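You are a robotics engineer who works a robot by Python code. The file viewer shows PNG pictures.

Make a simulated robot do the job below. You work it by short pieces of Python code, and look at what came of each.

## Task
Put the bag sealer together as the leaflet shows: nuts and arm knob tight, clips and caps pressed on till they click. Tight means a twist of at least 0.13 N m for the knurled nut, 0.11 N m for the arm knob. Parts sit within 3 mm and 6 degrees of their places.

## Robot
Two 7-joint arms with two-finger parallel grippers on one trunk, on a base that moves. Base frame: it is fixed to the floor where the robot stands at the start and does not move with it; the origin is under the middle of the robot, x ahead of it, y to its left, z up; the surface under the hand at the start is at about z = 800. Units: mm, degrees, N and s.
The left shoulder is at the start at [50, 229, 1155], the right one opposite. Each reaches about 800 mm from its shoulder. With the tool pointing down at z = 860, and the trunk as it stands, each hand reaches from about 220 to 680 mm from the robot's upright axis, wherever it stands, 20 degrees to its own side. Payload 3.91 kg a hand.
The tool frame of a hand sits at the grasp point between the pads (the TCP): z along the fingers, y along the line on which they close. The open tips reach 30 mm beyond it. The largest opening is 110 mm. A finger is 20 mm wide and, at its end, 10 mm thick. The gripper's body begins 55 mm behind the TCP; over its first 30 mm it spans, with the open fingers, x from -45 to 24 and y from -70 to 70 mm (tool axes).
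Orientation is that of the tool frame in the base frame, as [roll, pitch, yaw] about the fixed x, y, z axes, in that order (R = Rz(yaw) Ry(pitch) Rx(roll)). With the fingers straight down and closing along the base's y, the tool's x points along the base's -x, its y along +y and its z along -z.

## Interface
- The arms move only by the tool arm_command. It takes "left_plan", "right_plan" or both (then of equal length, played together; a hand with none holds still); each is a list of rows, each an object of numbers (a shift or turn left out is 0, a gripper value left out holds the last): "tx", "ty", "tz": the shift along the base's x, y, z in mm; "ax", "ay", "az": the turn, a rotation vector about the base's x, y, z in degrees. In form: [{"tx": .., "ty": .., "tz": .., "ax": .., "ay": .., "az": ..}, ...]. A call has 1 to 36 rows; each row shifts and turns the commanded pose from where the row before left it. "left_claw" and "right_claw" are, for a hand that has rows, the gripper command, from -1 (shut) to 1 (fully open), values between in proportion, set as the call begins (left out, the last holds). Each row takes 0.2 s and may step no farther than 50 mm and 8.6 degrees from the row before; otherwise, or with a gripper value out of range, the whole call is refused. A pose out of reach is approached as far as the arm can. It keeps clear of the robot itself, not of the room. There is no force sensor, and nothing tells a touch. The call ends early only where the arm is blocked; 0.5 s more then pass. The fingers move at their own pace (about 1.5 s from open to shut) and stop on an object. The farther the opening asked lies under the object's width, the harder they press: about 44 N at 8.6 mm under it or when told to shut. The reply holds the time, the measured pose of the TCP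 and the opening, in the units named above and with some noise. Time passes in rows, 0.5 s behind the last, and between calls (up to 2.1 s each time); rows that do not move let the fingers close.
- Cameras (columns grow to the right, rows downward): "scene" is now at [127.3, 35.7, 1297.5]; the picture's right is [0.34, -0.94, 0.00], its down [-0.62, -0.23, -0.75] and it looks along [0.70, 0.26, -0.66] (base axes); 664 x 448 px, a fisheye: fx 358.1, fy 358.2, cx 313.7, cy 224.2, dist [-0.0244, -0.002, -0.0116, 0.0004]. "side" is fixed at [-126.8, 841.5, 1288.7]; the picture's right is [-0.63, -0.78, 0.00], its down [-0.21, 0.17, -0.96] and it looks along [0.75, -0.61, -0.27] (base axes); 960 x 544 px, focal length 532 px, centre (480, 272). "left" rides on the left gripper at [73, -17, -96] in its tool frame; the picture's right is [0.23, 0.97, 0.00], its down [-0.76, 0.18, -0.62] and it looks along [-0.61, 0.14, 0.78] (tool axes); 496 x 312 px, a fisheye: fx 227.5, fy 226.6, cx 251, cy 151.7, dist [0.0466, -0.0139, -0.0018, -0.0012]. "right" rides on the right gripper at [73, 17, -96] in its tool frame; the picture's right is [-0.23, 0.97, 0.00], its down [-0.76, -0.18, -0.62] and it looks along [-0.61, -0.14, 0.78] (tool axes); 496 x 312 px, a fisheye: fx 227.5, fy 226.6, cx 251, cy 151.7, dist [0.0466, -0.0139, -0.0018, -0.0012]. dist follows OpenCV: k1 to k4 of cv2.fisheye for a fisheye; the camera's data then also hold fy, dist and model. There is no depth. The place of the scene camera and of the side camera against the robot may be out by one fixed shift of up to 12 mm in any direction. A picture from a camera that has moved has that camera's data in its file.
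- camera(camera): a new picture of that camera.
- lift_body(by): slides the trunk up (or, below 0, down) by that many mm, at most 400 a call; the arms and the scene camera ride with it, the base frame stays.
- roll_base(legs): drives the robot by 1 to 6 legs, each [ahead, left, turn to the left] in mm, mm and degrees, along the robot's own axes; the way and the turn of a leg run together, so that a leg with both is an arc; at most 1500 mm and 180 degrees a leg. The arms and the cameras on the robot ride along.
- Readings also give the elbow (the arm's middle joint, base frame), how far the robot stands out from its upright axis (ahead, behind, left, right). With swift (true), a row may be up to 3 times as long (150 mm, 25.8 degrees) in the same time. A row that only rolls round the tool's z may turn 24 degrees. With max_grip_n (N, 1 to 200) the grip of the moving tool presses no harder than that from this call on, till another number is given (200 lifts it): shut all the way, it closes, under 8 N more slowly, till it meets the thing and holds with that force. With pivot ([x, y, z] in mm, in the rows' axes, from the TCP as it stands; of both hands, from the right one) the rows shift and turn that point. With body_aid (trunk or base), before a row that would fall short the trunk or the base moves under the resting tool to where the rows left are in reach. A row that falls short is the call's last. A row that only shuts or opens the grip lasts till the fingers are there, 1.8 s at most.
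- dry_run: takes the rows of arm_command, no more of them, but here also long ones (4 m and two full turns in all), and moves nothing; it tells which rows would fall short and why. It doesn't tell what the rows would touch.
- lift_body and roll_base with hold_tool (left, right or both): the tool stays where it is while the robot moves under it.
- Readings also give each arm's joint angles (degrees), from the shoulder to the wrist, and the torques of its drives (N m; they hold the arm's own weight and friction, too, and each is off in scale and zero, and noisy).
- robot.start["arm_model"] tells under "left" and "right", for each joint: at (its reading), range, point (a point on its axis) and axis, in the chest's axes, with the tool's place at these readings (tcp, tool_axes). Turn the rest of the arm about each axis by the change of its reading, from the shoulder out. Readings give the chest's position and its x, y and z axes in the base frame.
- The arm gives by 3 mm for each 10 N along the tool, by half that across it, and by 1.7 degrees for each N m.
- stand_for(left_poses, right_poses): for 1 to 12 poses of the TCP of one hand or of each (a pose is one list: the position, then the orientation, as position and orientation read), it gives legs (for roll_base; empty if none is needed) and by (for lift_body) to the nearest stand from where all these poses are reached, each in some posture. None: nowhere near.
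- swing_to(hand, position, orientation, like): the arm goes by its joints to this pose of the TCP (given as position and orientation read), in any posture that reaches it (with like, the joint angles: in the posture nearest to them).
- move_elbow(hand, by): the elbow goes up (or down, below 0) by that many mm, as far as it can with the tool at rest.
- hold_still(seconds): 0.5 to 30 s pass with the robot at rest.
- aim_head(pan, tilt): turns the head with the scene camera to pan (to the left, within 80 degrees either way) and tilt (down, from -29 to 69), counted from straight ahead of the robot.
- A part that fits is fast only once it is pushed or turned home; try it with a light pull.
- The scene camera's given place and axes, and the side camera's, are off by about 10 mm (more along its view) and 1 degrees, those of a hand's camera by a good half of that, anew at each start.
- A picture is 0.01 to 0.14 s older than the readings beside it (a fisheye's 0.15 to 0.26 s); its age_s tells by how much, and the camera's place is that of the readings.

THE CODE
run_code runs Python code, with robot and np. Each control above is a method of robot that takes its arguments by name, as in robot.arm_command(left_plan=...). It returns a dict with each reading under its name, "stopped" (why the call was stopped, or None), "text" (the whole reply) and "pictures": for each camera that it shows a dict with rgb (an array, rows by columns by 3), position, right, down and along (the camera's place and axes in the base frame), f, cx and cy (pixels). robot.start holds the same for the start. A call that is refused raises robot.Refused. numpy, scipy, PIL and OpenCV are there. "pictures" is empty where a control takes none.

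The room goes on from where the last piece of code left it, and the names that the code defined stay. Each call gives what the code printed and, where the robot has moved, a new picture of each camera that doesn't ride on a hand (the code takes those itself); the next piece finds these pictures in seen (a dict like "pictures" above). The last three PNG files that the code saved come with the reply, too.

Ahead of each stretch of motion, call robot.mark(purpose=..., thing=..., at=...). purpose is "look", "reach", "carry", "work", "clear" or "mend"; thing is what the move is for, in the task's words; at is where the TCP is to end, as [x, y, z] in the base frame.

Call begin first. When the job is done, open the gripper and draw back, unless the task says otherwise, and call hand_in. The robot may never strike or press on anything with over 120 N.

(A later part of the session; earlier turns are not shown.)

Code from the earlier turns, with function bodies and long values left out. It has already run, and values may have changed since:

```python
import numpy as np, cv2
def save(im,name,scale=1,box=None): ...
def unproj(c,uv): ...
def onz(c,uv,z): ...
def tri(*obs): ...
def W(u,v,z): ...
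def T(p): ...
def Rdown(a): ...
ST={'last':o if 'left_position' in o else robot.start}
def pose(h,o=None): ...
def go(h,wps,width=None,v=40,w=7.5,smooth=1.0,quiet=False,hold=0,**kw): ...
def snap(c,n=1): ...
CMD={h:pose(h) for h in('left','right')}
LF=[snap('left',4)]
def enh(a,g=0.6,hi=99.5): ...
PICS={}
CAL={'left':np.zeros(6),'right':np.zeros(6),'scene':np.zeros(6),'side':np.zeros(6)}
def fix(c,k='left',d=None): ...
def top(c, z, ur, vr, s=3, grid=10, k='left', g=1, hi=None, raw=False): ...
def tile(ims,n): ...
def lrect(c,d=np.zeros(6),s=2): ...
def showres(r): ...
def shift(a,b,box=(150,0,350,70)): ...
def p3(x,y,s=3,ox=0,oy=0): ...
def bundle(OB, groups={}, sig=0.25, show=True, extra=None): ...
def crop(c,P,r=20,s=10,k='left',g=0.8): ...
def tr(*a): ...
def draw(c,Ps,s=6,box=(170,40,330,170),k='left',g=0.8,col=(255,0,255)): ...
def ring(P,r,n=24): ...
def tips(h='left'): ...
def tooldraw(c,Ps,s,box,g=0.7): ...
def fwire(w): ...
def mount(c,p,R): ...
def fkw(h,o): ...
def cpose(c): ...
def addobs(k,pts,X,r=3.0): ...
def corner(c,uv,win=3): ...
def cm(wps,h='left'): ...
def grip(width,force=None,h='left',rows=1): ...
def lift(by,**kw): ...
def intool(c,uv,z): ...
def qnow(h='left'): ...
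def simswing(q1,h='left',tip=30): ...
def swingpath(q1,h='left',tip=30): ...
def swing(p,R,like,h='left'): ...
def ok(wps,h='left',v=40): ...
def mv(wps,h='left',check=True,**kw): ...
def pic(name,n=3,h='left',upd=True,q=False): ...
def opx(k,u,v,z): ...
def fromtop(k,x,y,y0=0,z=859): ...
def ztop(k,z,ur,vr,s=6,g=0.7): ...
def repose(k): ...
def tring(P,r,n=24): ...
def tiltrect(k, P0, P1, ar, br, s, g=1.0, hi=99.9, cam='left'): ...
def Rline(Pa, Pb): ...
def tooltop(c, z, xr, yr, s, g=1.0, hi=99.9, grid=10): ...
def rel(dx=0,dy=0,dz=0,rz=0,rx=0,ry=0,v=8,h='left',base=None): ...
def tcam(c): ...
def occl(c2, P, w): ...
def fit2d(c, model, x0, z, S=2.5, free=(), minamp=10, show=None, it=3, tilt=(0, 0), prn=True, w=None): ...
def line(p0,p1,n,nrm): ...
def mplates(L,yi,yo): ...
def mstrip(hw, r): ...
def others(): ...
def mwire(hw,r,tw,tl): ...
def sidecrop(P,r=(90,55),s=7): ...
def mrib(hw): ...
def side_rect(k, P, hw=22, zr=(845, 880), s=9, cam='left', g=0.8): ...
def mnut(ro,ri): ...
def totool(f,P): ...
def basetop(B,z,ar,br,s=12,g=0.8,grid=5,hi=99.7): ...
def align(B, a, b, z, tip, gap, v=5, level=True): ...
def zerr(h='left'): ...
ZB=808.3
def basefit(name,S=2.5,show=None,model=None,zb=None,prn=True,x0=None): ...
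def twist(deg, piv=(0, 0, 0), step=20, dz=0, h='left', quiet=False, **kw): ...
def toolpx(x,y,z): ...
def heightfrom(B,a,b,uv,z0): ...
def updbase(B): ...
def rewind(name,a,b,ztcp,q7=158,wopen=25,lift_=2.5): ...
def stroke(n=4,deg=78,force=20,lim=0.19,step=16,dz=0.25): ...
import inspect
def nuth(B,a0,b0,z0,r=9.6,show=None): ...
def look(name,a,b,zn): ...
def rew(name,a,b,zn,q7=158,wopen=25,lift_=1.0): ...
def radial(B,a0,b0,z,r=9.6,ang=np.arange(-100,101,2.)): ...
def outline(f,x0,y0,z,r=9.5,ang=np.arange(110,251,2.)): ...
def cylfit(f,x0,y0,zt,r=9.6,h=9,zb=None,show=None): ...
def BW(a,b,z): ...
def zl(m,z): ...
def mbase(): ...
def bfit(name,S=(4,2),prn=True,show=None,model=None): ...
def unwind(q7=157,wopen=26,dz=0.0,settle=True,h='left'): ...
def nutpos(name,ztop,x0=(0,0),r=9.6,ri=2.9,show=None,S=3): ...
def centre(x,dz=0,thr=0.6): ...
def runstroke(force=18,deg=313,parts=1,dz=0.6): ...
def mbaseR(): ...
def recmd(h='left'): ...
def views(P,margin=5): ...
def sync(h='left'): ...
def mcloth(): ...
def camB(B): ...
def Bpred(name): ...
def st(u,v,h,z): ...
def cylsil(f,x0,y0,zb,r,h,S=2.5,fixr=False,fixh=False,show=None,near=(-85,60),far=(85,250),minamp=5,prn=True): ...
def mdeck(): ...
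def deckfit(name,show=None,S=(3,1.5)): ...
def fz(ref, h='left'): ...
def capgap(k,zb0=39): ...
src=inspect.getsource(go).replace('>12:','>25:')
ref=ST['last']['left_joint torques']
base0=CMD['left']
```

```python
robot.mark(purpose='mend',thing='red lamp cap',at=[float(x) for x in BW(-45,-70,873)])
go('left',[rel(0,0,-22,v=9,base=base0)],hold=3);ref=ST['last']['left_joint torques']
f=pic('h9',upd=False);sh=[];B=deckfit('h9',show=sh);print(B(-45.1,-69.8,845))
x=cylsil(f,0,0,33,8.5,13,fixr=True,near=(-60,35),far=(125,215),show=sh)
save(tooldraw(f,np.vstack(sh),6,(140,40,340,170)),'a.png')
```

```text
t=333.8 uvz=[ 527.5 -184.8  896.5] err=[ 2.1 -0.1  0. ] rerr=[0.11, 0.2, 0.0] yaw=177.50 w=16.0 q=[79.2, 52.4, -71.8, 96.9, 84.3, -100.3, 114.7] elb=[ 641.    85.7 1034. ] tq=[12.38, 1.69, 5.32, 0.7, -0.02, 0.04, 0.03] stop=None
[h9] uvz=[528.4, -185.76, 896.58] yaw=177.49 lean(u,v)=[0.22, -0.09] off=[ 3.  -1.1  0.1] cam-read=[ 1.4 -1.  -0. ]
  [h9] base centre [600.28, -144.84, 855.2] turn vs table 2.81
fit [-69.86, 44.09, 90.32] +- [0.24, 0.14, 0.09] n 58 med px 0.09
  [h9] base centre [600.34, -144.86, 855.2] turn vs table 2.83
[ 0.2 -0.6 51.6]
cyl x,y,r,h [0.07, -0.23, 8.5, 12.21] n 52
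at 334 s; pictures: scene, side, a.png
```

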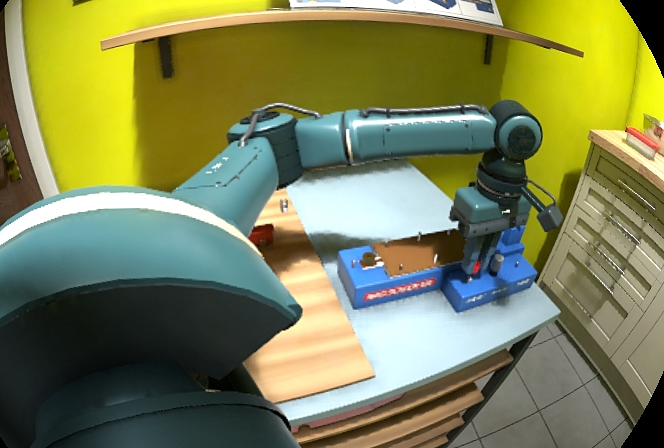

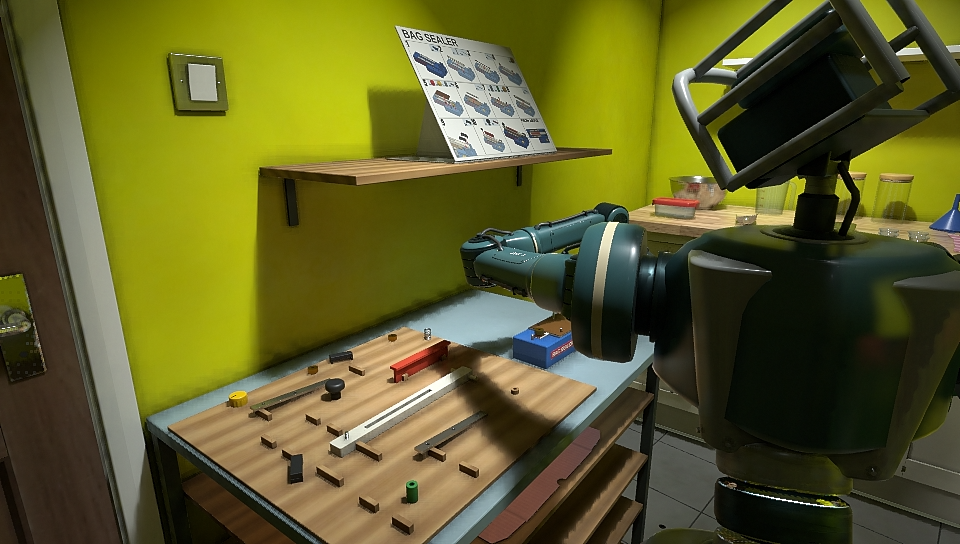

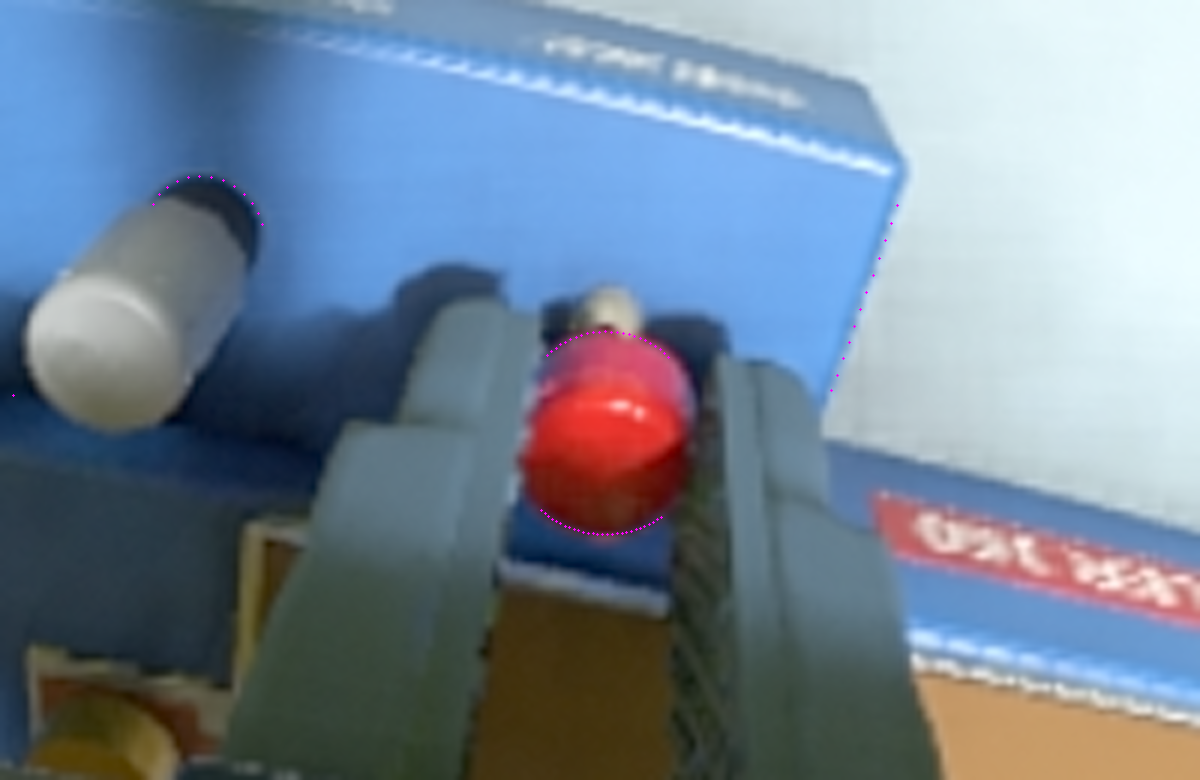

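```python
robot.mark(purpose='work',thing='red lamp cap',at=[float(x) for x in BW(-45,-70,873)])
go('left',[rel(0,0,-9,v=7,base=base0),rel(0,0,0,v=3,base=base0)],hold=1);print('F',fz(ref))
go('left',[rel(0,0.7,10,v=3.5,base=base0)],hold=1);print('F',fz(ref))
go('left',[rel(0,1.5,20,v=3.5,base=base0)],hold=1);print('F',fz(ref))
go('left',[rel(0,0.2,3,v=6,base=base0),rel(0,0,0.5,v=2,base=base0)],hold=2);print('F',fz(ref))
f=pic('h10',upd=False)
go('left',[rel(0,0,-1.0,v=1,base=base0)],hold=3);print('F',fz(ref))
f=pic('h11',upd=False)
for k in('h10','h11'): print(deckfit(k)(-45.1,-69.8,840.4))
save(tile([tooldraw(PICS[k],np.zeros((1,3)),5,(160,40,320,150)) for k in('h10','h11')],2),'a.png')
```

```text
t=335.3 uvz=[ 525.7 -187.2  873.6] err=[ 0.2 -2.4 -0.9] rerr=[0.21, 0.19, 0.0] yaw=177.50 w=16.0 q=[76.8, 52.4, -72.6, 96.8, 82.6, -97.8, 114.4] elb=[ 642.    87.2 1024.6] tq=[12.22, 2.47, 5.5, 1.23, -0.03, 0.06, 0.01] stop=None
F [ 0.2 -0.4 -0.5]
t=336.4 uvz=[ 526.5 -185.2  872.4] err=[ 0.9 -1.1  7.9] rerr=[-0.3, -0.09, 0.1] yaw=177.60 w=16.0 q=[78.9, 52.8, -75.3, 96.8, 83.6, -96.4, 114.6] elb=[ 641.    87.7 1027.8] tq=[4.82, -0.6, 1.43, -0.03, -0.05, 1.0, -0.02] stop=None
F [ 2.   5.1 17. ]
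t=337.5 uvz=[ 525.2 -186.4  869.6] err=[-0.5 -3.  15.1] rerr=[-0.6, -0.07, -0.2] yaw=177.30 w=15.9 q=[78.4, 53.0, -75.2, 97.1, 83.2, -95.8, 114.4] elb=[ 644.7   86.9 1029.7] tq=[-1.5, -0.38, -2.71, -0.58, 0.15, 0.45, 0.05] stop=None
F [ 1.5  2.6 29.6]
t=339.2 uvz=[ 525.2 -186.8  869.7] err=[-0.3 -2.  -4.3] rerr=[0.11, 0.2, -0.2] yaw=177.30 w=16.0 q=[78.6, 52.7, -74.9, 97.0, 83.6, -96.7, 114.7] elb=[ 645.2   89.5 1029.5] tq=[14.95, 1.88, 6.73, 0.75, -0.15, -0.17, -0.01] stop=None
F [-0.8 -0.6 -5.4]
[h10] uvz=[526.24, -186.85, 869.99] yaw=177.50 lean(u,v)=[0.23, -0.06] off=[ 0.7 -2.1 -4. ] cam-read=[1.8 0.8 0.4]
t=340.5 uvz=[ 525.4 -186.9  874.9] err=[-0.2 -2.1 -0.6] rerr=[0.21, 0.19, -0.1] yaw=177.40 w=16.0 q=[79.0, 52.6, -74.7, 96.7, 83.9, -97.2, 114.6] elb=[ 644.8   87.2 1030.5] tq=[12.9, 1.94, 5.59, 0.99, -0.01, 0.1, -0.03] stop=None
F [ 0.3  0.  -1.1]
[h11] uvz=[526.75, -187.81, 874.45] yaw=177.55 lean(u,v)=[0.26, -0.11] off=[ 1.2 -3.  -1. ] cam-read=[ 2.4 -0.8 -1.1]
  [h10] base centre [598.71, -145.35, 855.2] turn vs table 2.92
fit [-70.5, 44.63, 90.44] +- [0.16, 0.1, 0.07] n 47 med px 0.1
  [h10] base centre [598.74, -145.36, 855.2] turn vs table 2.93
[-0.4  0.1 29.6]
  [h11] base centre [599.19, -145.55, 855.2] turn vs table 2.83
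fit [-70.38, 45.38, 90.36] +- [0.15, 0.1, 0.07] n 54 med px 0.1
  [h11] base centre [599.16, -145.55, 855.2] turn vs table 2.81
[-0.3  0.7 34.1]
at 341 s; pictures: scene, side, a.png
```

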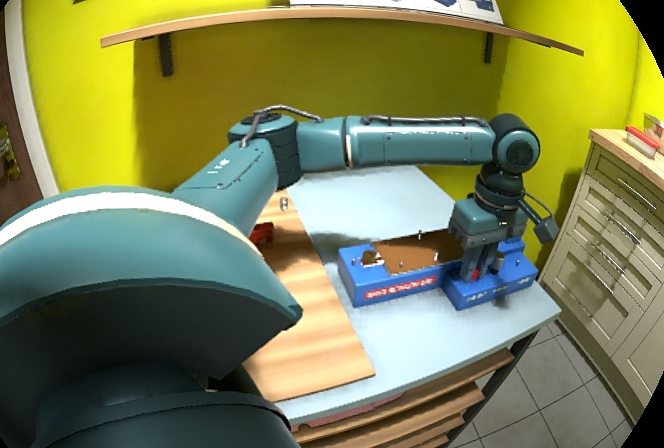

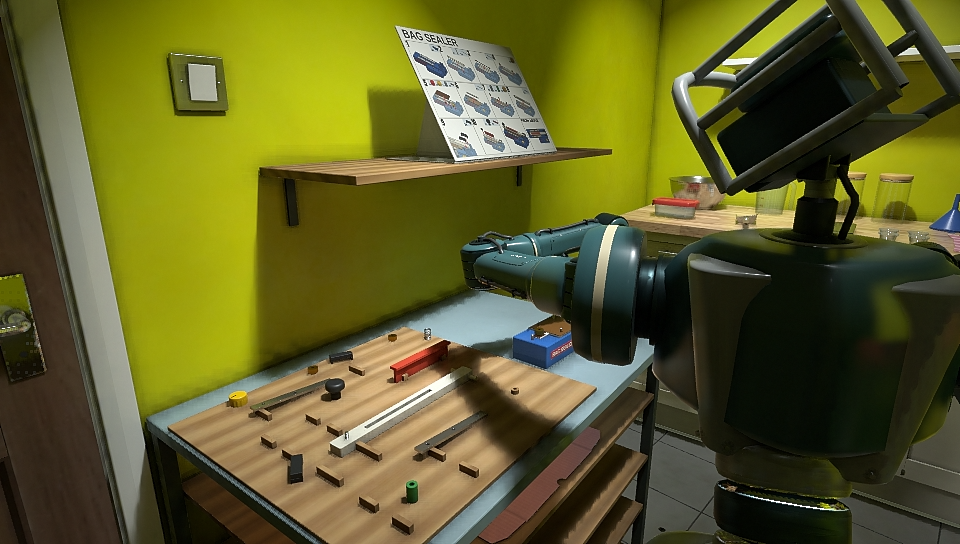

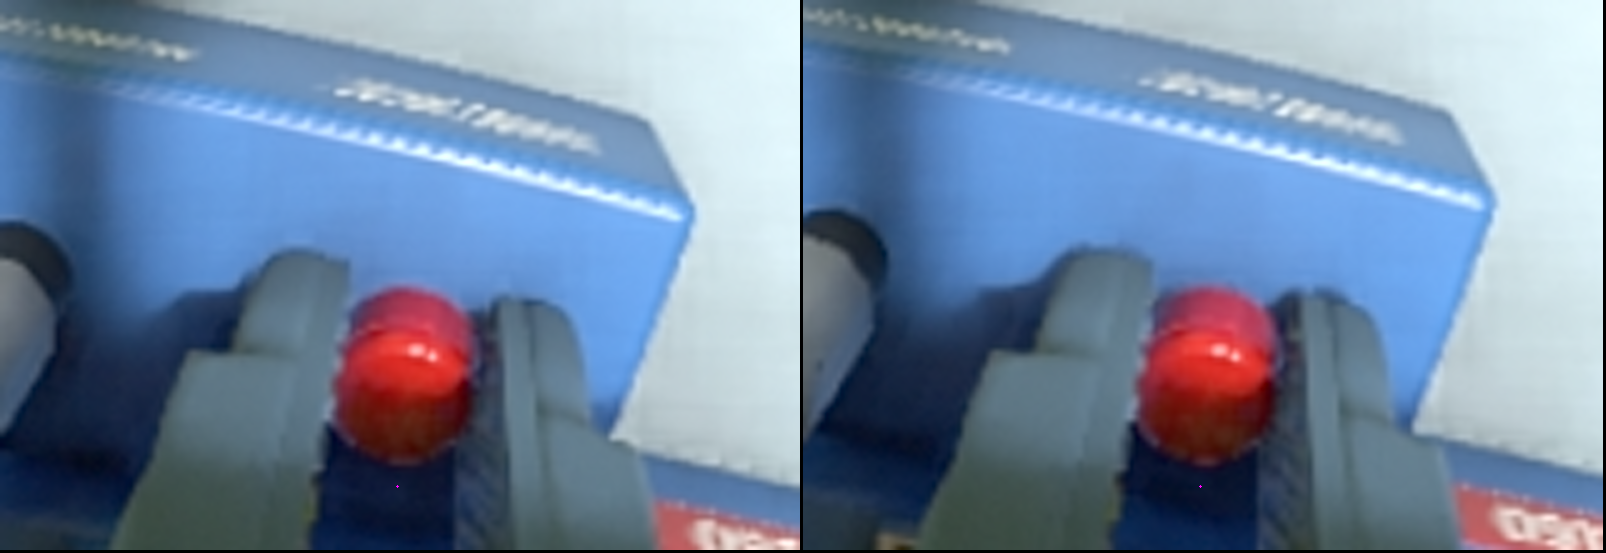

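```python
robot.mark(purpose='mend',thing='red lamp cap',at=[float(x) for x in BW(-45,-70,874)])
go('left',[rel(0,0,3.3,v=3,base=base0)],hold=1,quiet=True)
go('left',[],width=22,hold=1,quiet=True)
go('left',[rel(0,0,-1.8,v=6,base=base0)],quiet=True)
go('left',[],width=0,hold=1,max_grip_n=60)
base1=CMD['left']
go('left',[rel(0,0,-21,v=10,base=base1)],hold=1);ref=ST['last']['left_joint torques']
robot.mark(purpose='work',thing='red lamp cap',at=[float(x) for x in BW(-45,-70,874)])
go('left',[rel(0,0,-8,v=8,base=base1),rel(0,0,1,v=3,base=base1)],hold=1);print('F',fz(ref))
go('left',[rel(0,1.3,14,v=4,base=base1)],hold=1);print('F',fz(ref))
zs=pose('left')[0][2];dz_=base1[0][2]-(zs+0.8)
go('left',[rel(0,0.2,dz_+3,v=6,base=base1),rel(0,0,dz_+0.3,v=2,base=base1)],hold=2);print('F',fz(ref))
```

```text
t=343.0 uvz=[ 525.5 -187.   876.4] err=[-0.1 -2.3  0.1] rerr=[0.21, 0.19, -0.2] yaw=177.30 w=16.0 q=[79.0, 52.4, -74.5, 96.6, 83.9, -97.5, 114.7] elb=[ 644.5   85.9 1030.8] tq=[12.39, 1.64, 5.42, 0.84, -0.12, 0.35, -0.02] stop=None
t=344.2 uvz=[ 525.4 -185.1  895.7] err=[-0.  -0.4 -1.6] rerr=[0.21, 0.19, -0.1] yaw=177.40 w=16.0 q=[80.7, 52.5, -73.4, 96.9, 85.3, -99.9, 115.0] elb=[ 647.2   86.  1037.9] tq=[13.34, 0.53, 5.55, 0.29, 0.1, -0.1, -0.06] stop=None
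t=345.7 uvz=[ 526.1 -185.8  876.2] err=[ 0.5 -1.1  0.9] rerr=[0.11, 0.3, -0.1] yaw=177.40 w=16.0 q=[78.6, 52.7, -74.0, 97.0, 83.8, -97.7, 114.7] elb=[ 647.4   88.5 1028.1] tq=[12.12, 1.36, 4.96, 0.57, 0.05, -0.44, -0.05] stop=None
F [-0.6 -1.8  1.4]
t=347.0 uvz=[ 524.8 -186.9  873.4] err=[-0.9 -3.3 11.1] rerr=[-0.4, 0.02, -0.0] yaw=177.50 w=16.3 q=[78.0, 52.7, -73.8, 97.0, 83.2, -97.0, 114.5] elb=[ 642.7   89.3 1027.1] tq=[3.13, 1.15, -0.24, -0.85, -0.69, 0.4, 0.03] stop=None
F [-2.   4.  22.3]
t=348.3 uvz=[ 524.8 -187.1  873.4] err=[-0.7 -2.3 -0.5] rerr=[0.0, 0.1, -0.1] yaw=177.40 w=16.3 q=[78.2, 52.6, -73.7, 97.0, 83.5, -97.5, 114.6] elb=[ 640.6   90.  1028.3] tq=[11.86, 2.75, 4.9, -0.02, -0.65, -0.2, 0.0] stop=None
F [-3.2  0.6  2.8]
at 348 s; pictures: scene, side
```

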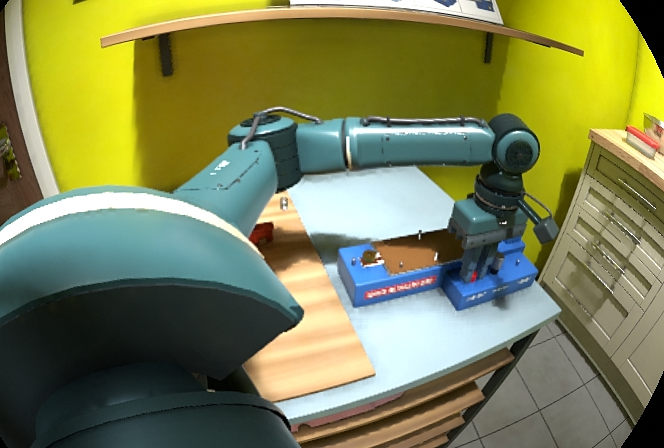

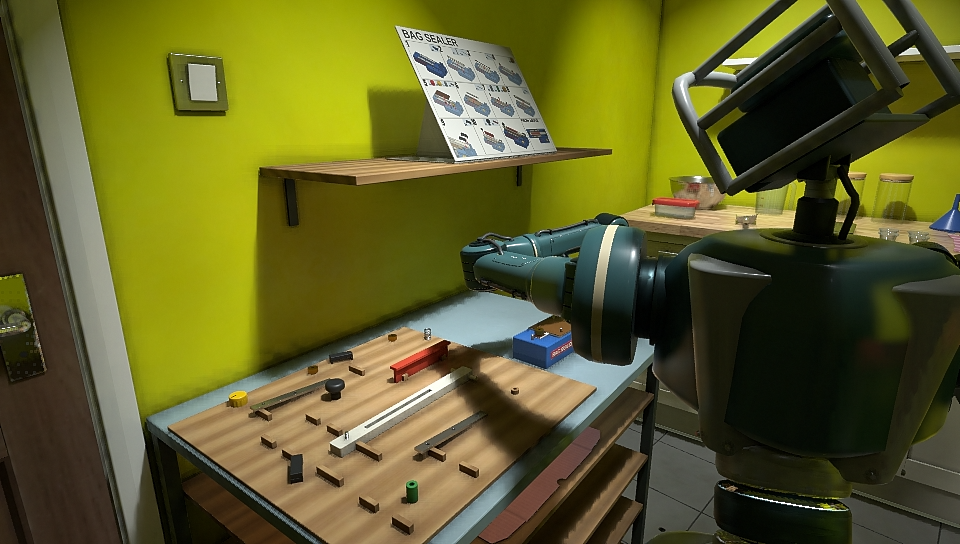

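```python
f=pic('h12',upd=False,q=True)
p,R=CMD['left'];go('left',[(p+W(-0.45,0,2.4),R,1.2)],hold=2);print('F',fz(ref))
f=pic('h13',upd=False,q=True)
for k in('h12','h13'): print(deckfit(k)(-45.1,-69.8,840.4),cylsil(PICS[k],0,0,33,8.5,12.5,fixr=True,near=(-60,35),far=(125,215),prn=False).round(2))
save(tile([tooldraw(PICS[k],np.zeros((1,3)),5,(160,40,320,150)) for k in('h12','h13')],2),'a.png')
```

```text
t=349.6 uvz=[ 524.6 -187.2  873.4] err=[-0.5 -2.5 -2.9] rerr=[0.4, 0.08, -0.1] yaw=177.40 w=16.3 q=[78.2, 52.4, -73.7, 96.7, 83.5, -97.8, 114.6] elb=[ 644.7   88.5 1026.8] tq=[13.72, 2.05, 6.38, -0.14, -0.71, 0.45, 0.03] stop=None
F [-2.4  3.8 -0.2]
  [h12] base centre [599.13, -145.94, 855.2] turn vs table 2.94
fit [-71.27, 44.99, 90.32] +- [0.17, 0.11, 0.07] n 53 med px 0.11
  [h12] base centre [599.13, -145.95, 855.2] turn vs table 2.94
[-1.2  0.3 34.3] [-0.3 -0.3  8.5 12.1]
  [h13] base centre [598.54, -146.42, 855.2] turn vs table 3.15
fit [-71.44, 44.54, 90.54] +- [0.2, 0.12, 0.08] n 40 med px 0.12
  [h13] base centre [598.5, -146.44, 855.2] turn vs table 3.14
[-1.2  0.1 33.6] [-0.5 -0.5  8.5 11.3]
at 350 s; pictures: scene, side, a.png
```

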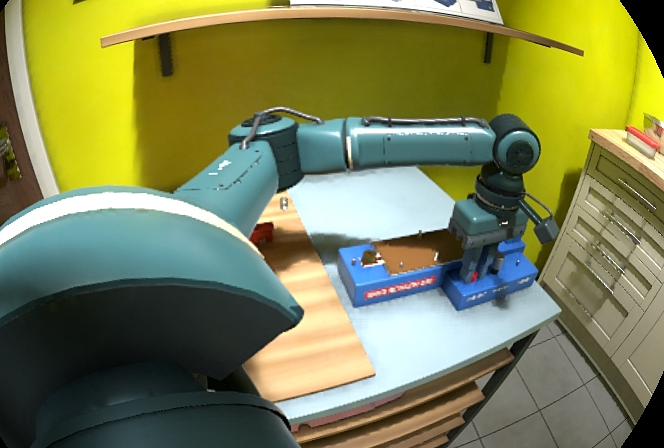

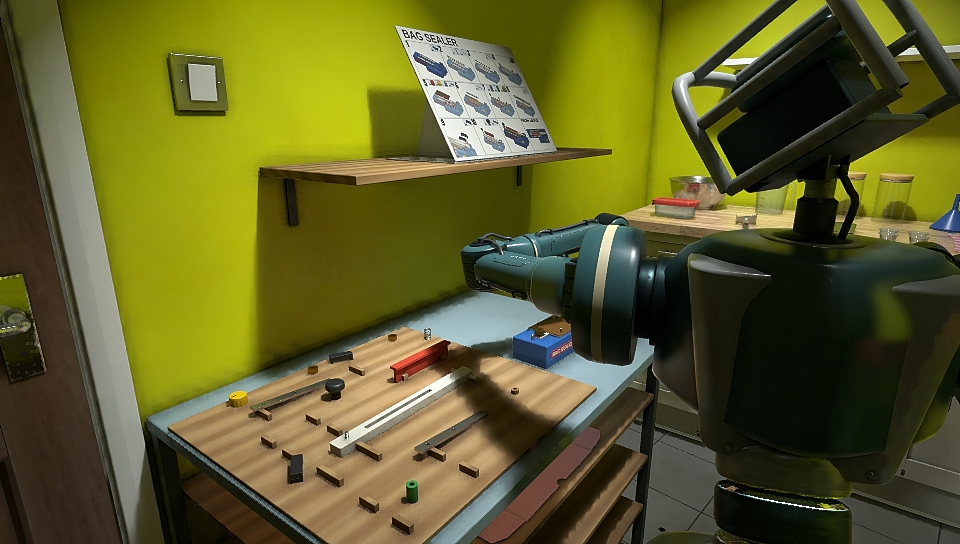

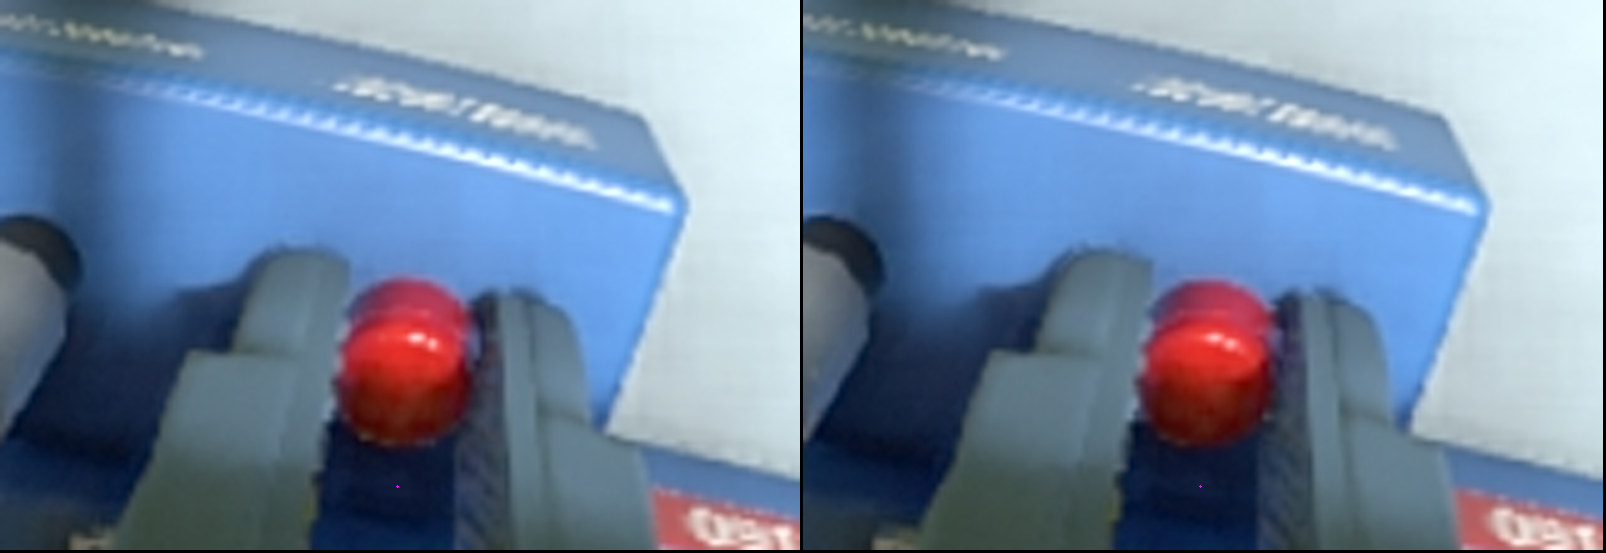

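```python
ref=[12.8,1.3,5.42,0.7,0.03,-0.02,-0.01]
p,R=CMD['left'];go('left',[(p+W(-0.45,0.55,0.3),R,1.2)],hold=3);print('F',fz(ref))
```

```text
t=350.5 uvz=[ 524.5 -187.2  873.4] err=[-0.2 -3.  -3.2] rerr=[0.3, -0.01, -0.1] yaw=177.40 w=16.3 q=[78.2, 52.4, -73.7, 96.9, 83.4, -97.8, 114.7] elb=[ 644.7   88.5 1026.8] tq=[14.0, 1.42, 6.31, 0.4, -0.2, 0.46, 0.0] stop=None
F [-0.3  2.7 -1.6]
at 351 s; pictures: scene, side
```

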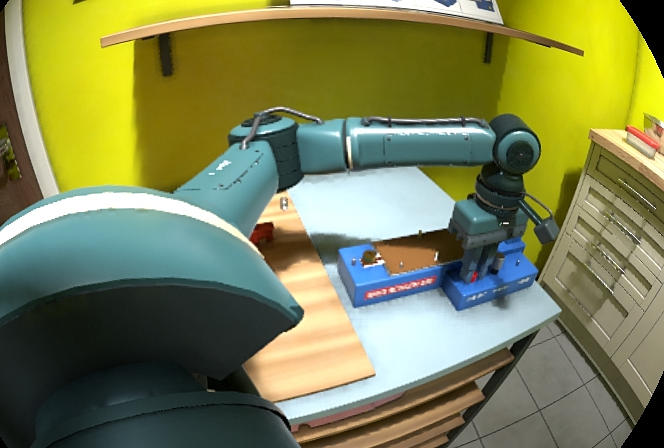

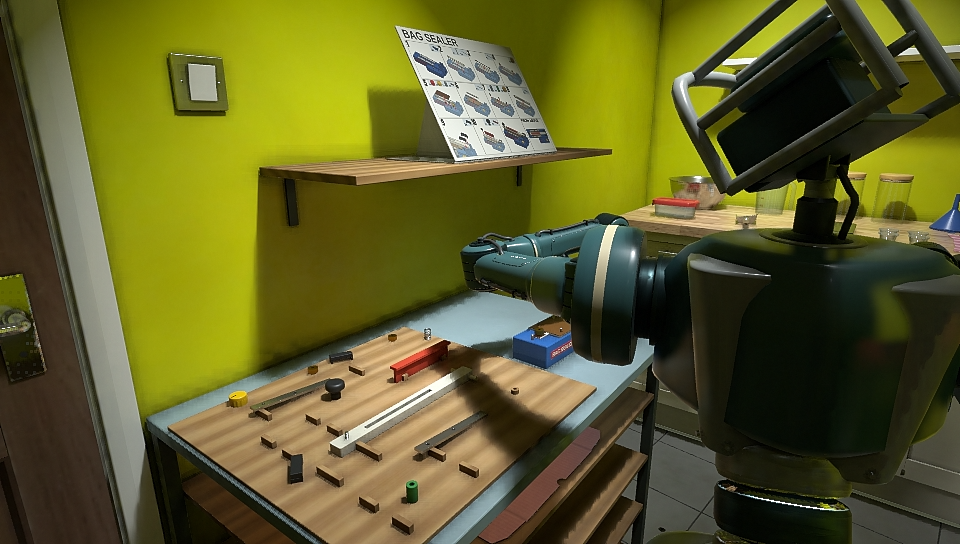

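```python
p,R=CMD['left'];go('left',[(p+W(0,0.45,0.8),R,1.2)],hold=3);print('F',fz(ref))
```

```text
t=351.4 uvz=[ 524.5 -187.1  873.4] err=[-0.1 -3.3 -4. ] rerr=[0.31, 0.19, -0.1] yaw=177.40 w=16.2 q=[78.2, 52.5, -73.6, 96.9, 83.6, -97.7, 114.6] elb=[ 640.8   88.8 1029.4] tq=[15.16, 2.72, 6.81, 0.29, -0.74, -0.11, -0.04] stop=None
F [-3.3  1.1 -4.4]
at 351 s; pictures: scene, side
```

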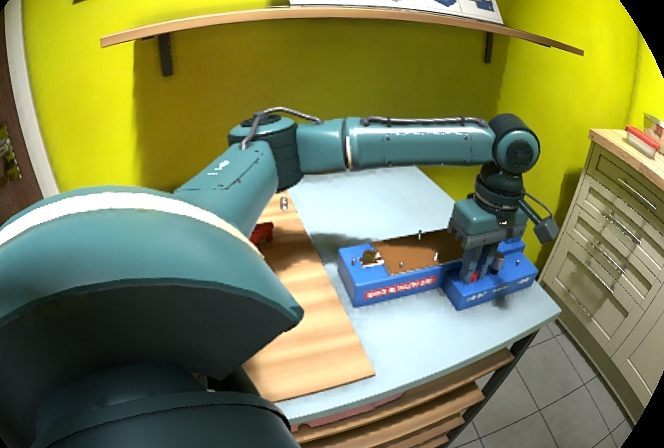

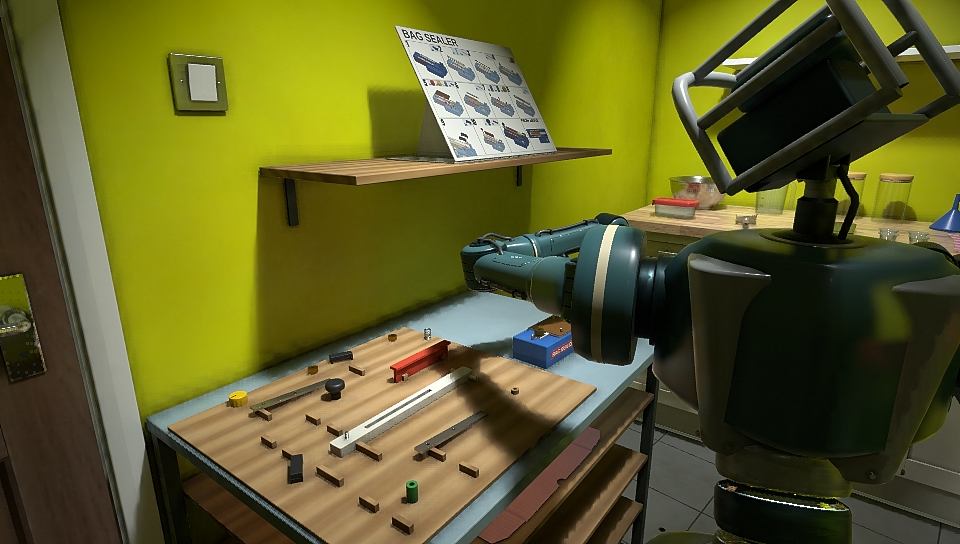

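```python
robot.mark(purpose='clear',thing='red lamp cap',at=[float(x) for x in BW(-45,-70,905)])
p,R=CMD['left'];go('left',[(p+W(-0.2,0,-3.2),R,3)],hold=1,quiet=True)
go('left',[],width=44,hold=1);sync()
sc_=snap('scene',4);sd_=snap('side',4)
print(list(CAL.keys()))
for nm,a_,b_ in(('bracket bottom',(168,75),(293,226)),('bracket top',(164,38),(289,180)),('right bracket bottom',(486,62),(519,186))):
    p,e=tri((fix(sc_,'scene') if 'scene' in CAL else sc_,a_),(fix(sd_,'side') if 'side' in CAL else sd_,b_));print(nm,T(p),e)
c=fix(sd_,'side') if 'side' in CAL else sd_
for uv in((147,420),(300,357),(470,290)): print(T(onz(c,uv,800)[0]))
save(tile([cv2.resize(sd_['rgb'][150:240,240:400],None,fx=4,fy=4),cv2.resize(sc_['rgb'][0:90,90:250],None,fx=4,fy=4)],2),'a.png')
```

```text
t=352.9 uvz=[ 523.9 -185.9  873.4] err=[-0.6 -2.2 -0.8] rerr=[0.03, 0.6, 0.0] yaw=177.50 w=44.0 q=[77.9, 52.5, -73.5, 97.0, 83.6, -97.5, 114.8] elb=[ 641.    89.9 1023.2] tq=[12.46, 1.61, 5.53, 0.67, 0.05, 0.01, -0.02] stop=None
['left', 'right', 'scene', 'side']
bracket bottom [1017.7  236.8 1083.2] [1.8, 1.8]
bracket top [1017.5  236.1 1170.7] [6.3, 6.3]
right bracket bottom [1017.4 -588.6 1088.8] [0.4, 0.4]
[1010.3  556.   800. ]
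[1021.7  248.1  800. ]
[1025.7 -344.8  800. ]
at 353 s; pictures: scene, side, a.png
```

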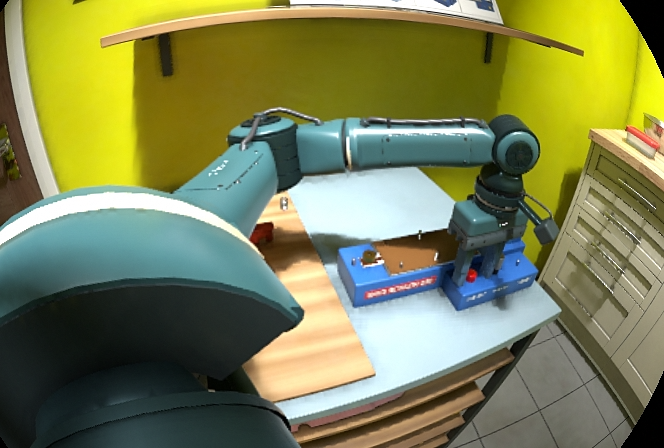

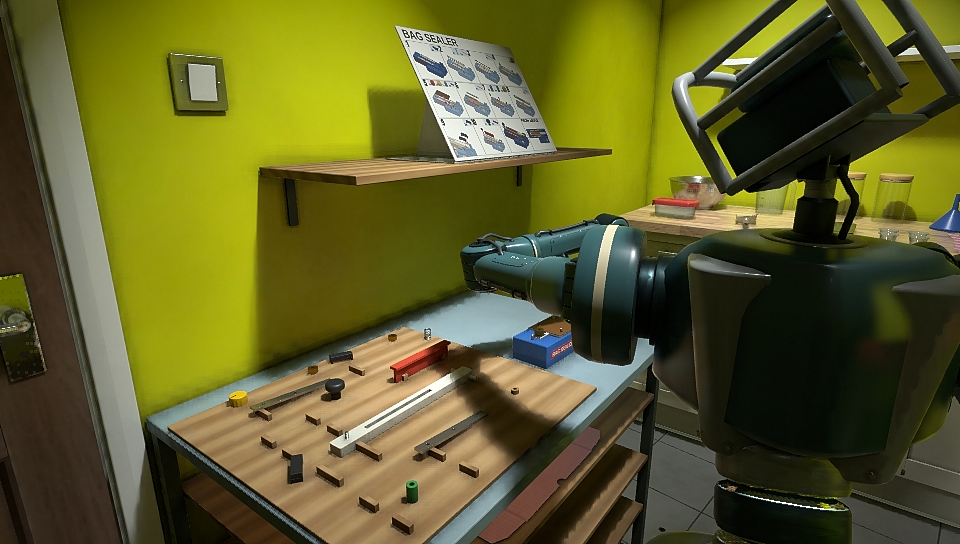

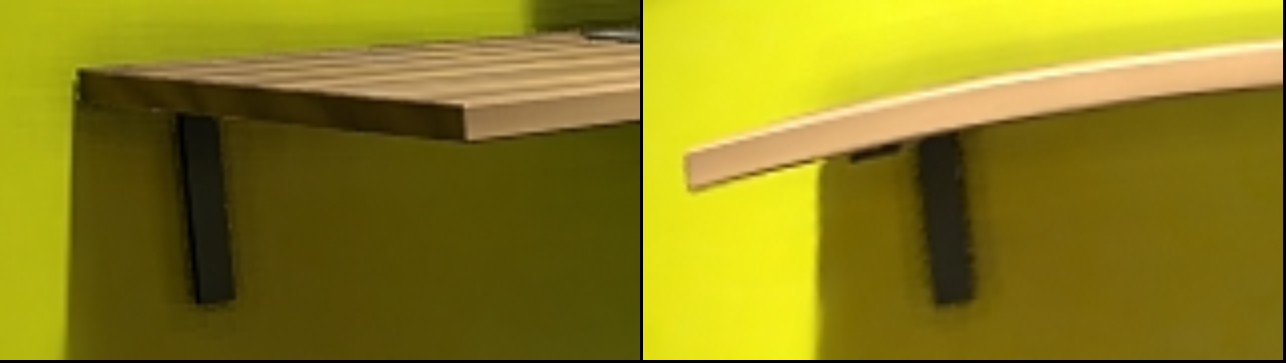

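```python
c=fix(sd_,'side')
for uv in((238.1,395),(235.6,395.4),(231,397.5)): print(T(onz(c,np.array(uv)-0.44,826)[0]))
ims=[]
for k in('s1','g1'):
    im=top(PICS[k],826,(895,950),(410,470),9,10,g=0.9,hi=99.5);ims.append(im)
im=top(sd_,826,(895,950),(410,470),9,10,k='side',g=0.9,hi=99.5);ims.append(im)
save(tile(ims,3),'a.png')
im=lrect(LF[2],s=12);a_=im[3000:3500,3900:4850];b_=im[3100:3500,3050:3550]
im3=lrect(LF[1],s=12);c_=im3[2200:2500,3000:3400];im4=lrect(LF[3],s=12);d_=im4[2200:2550,1750:2150]
g3=lambda x:np.dstack([enh(x,0.8)]*3)
pad=lambda x:np.pad(x,((0,500-x.shape[0]),(0,0),(0,0)))
save(np.hstack([pad(g3(a_)),pad(g3(c_)),pad(g3(d_))]),'b.png')
f=pic('h14',upd=False,q=True);save(tooldraw(f,np.zeros((1,3)),5,(100,30,380,170)),'c.png')
```

```text
[923.9 439.1 826. ]
[926.  442.5 826. ]
[925.3 451.3 826. ]
at 353 s; pictures: a.png, b.png, c.png
```

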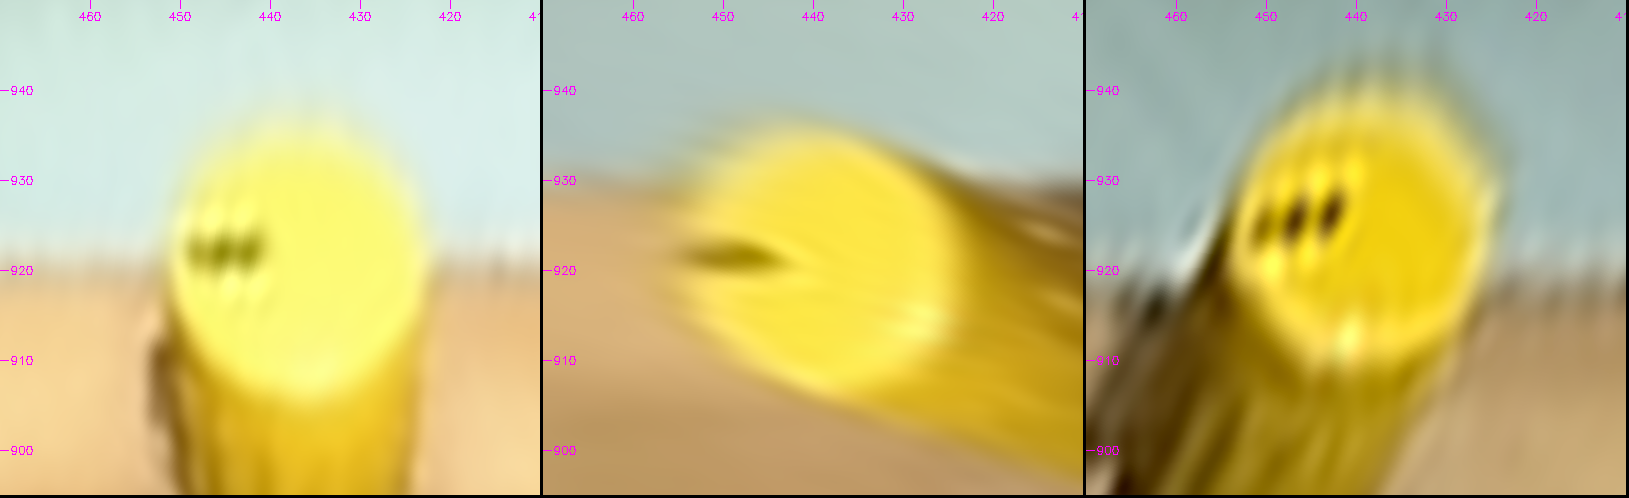

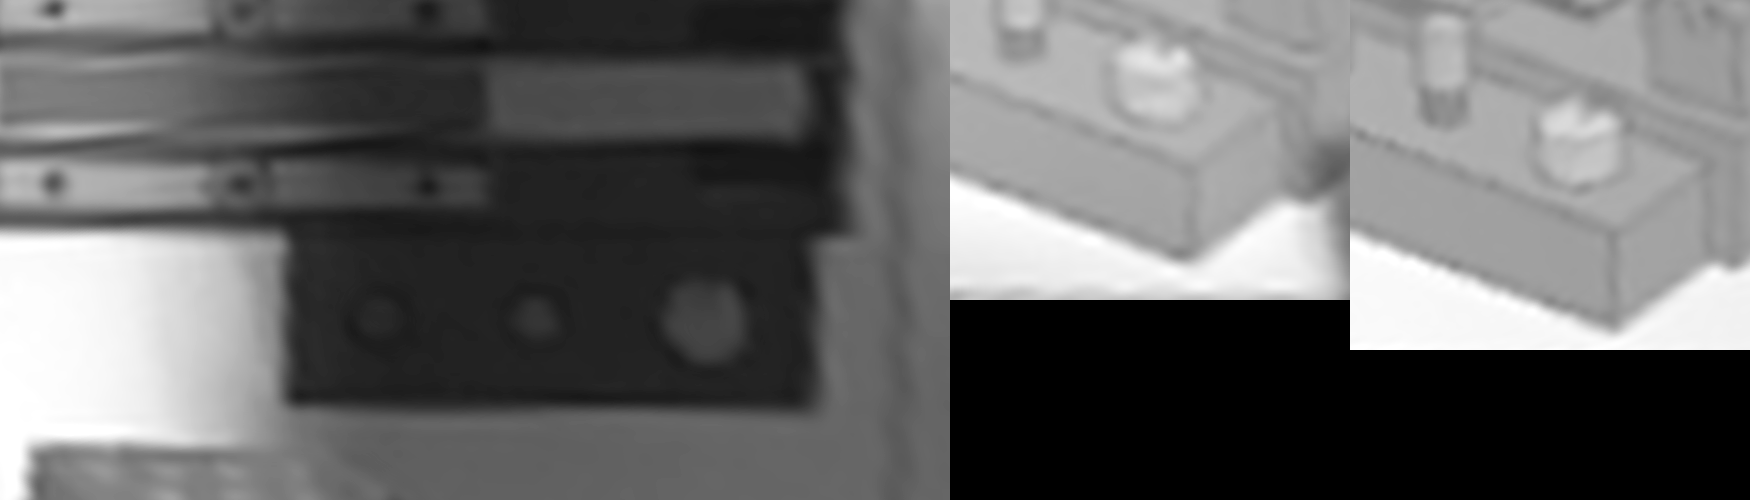

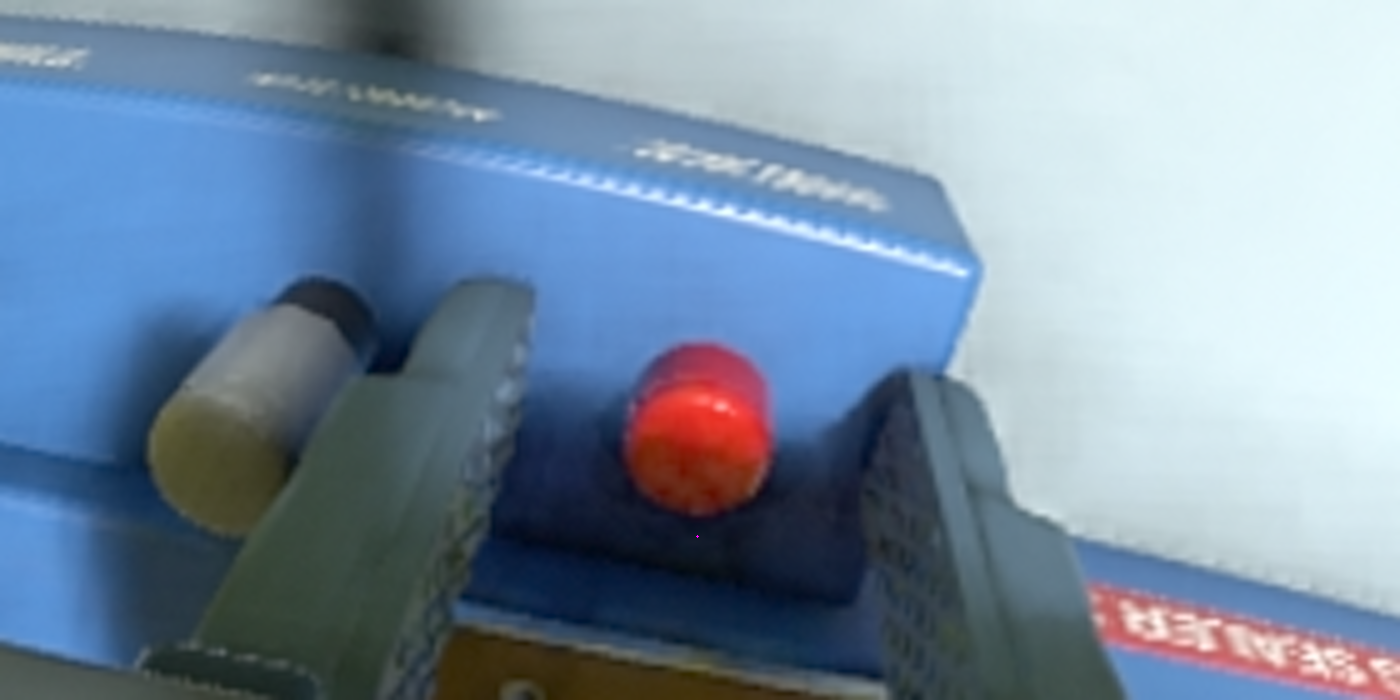

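```python
c2=tcam(f)
for uv in((152,136),(161,121),(171,105.6),(180,104.5),(192,87),(206,87),(138,158)):
    d=unproj(c2,np.array(uv)-0.4)[0];o=c2['position']
    print(uv,[(o+d*(xx-o[0])/d[0]).round(1).tolist() for xx in(10,8)])
B=deckfit('h14');print(B(-95.1,-69.8,874.4),B(-45.1,-69.8,850))
x=cylsil(f,*B(-95.1,-69.8,852.4),8.8,22,fixr=True,near=(-20,70),far=(200,290),S=2)
```

```text
(152, 136) [[10.0, -37.0, -25.1], [8.0, -37.9, -22.6]]
(161, 121) [[10.0, -36.9, -13.5], [8.0, -37.9, -10.6]]
(171, 105.6) [[10.0, -36.7, 1.2], [8.0, -37.6, 4.7]]
(180, 104.5) [[10.0, -32.8, 3.9], [8.0, -33.6, 7.5]]
(192, 87) [[10.0, -31.8, 27.1], [8.0, -32.5, 31.4]]
(206, 87) [[10.0, -24.0, 30.8], [8.0, -24.5, 35.3]]
(138, 158) [[10.0, -37.5, -38.8], [8.0, -38.5, -36.8]]
  [h14] base centre [599.04, -144.9, 855.2] turn vs table 2.86
fit [-73.19, 44.61, 90.42] +- [0.22, 0.14, 0.09] n 48 med px 0.1
  [h14] base centre [599.03, -144.9, 855.2] turn vs table 2.86
[ -2.5 -50.   -0.3] [-3.   0.  24.1]
cyl x,y,r,h [-2.74, -50.4, 8.8, 21.87] n 50
at 353 s; pictures: none, as the robot has not moved
```

```python
robot.mark(purpose='reach',thing='yellow dial',at=[float(x) for x in W(921,438,843)])
wp=[(W(524,-186,908),None,20),(W(560,-160,920),Rdown(184)),(W(685,-30,903),Rdown(205)),(W(820,170,897),Rdown(235)),(W(905,390,893),Rdown(267)),(W(921,438,885),Rdown(270),25),(W(921,438,868),Rdown(270),18)]
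mv(wp,width=44,hold=3)
f=pic('i1');p,R=cpose(f);t=R.T@(W(921,438,ZB)-p);print(t)
sh=[];x=cylsil(f,t[0],t[1],t[2],14.5,17,S=3.5,show=sh)
save(enh(f['rgb'],0.8),'a.png',3);save(tile([tooldraw(f,sh[0],8,(200,50,290,140)),tooltop(f,t[2]-x[3],(-22.5,22.5),(-22.5,22.5),16,g=0.8,grid=5)],2),'b.png')
```

```text
t=358.4 uvz=[923.5 439.4 869.4] err=[2.8 0.6 1.6] rerr=[0.0, 0.1, 0.0] yaw=-90.00 w=44.0 q=[82.2, 109.4, -95.3, 27.8, 102.5, -86.6, 82.1] elb=[ 631.   380.5 1073.1] tq=[-3.51, 3.7, 2.93, -0.97, 0.01, 0.06, 0.02] stop=None
[i1] uvz=[923.39, 438.25, 869.21] yaw=-90.08 lean(u,v)=[-0.08, -0.08] off=[ 2.7 -0.6  1.4] cam-read=[-0.5 -1.2 -0.6]
[ 0.2  2.3 60.9]
cyl x,y,r,h [1.38, 1.02, 14.25, 16.35] n 50
at 358 s; pictures: scene, side, a.png, b.png
```

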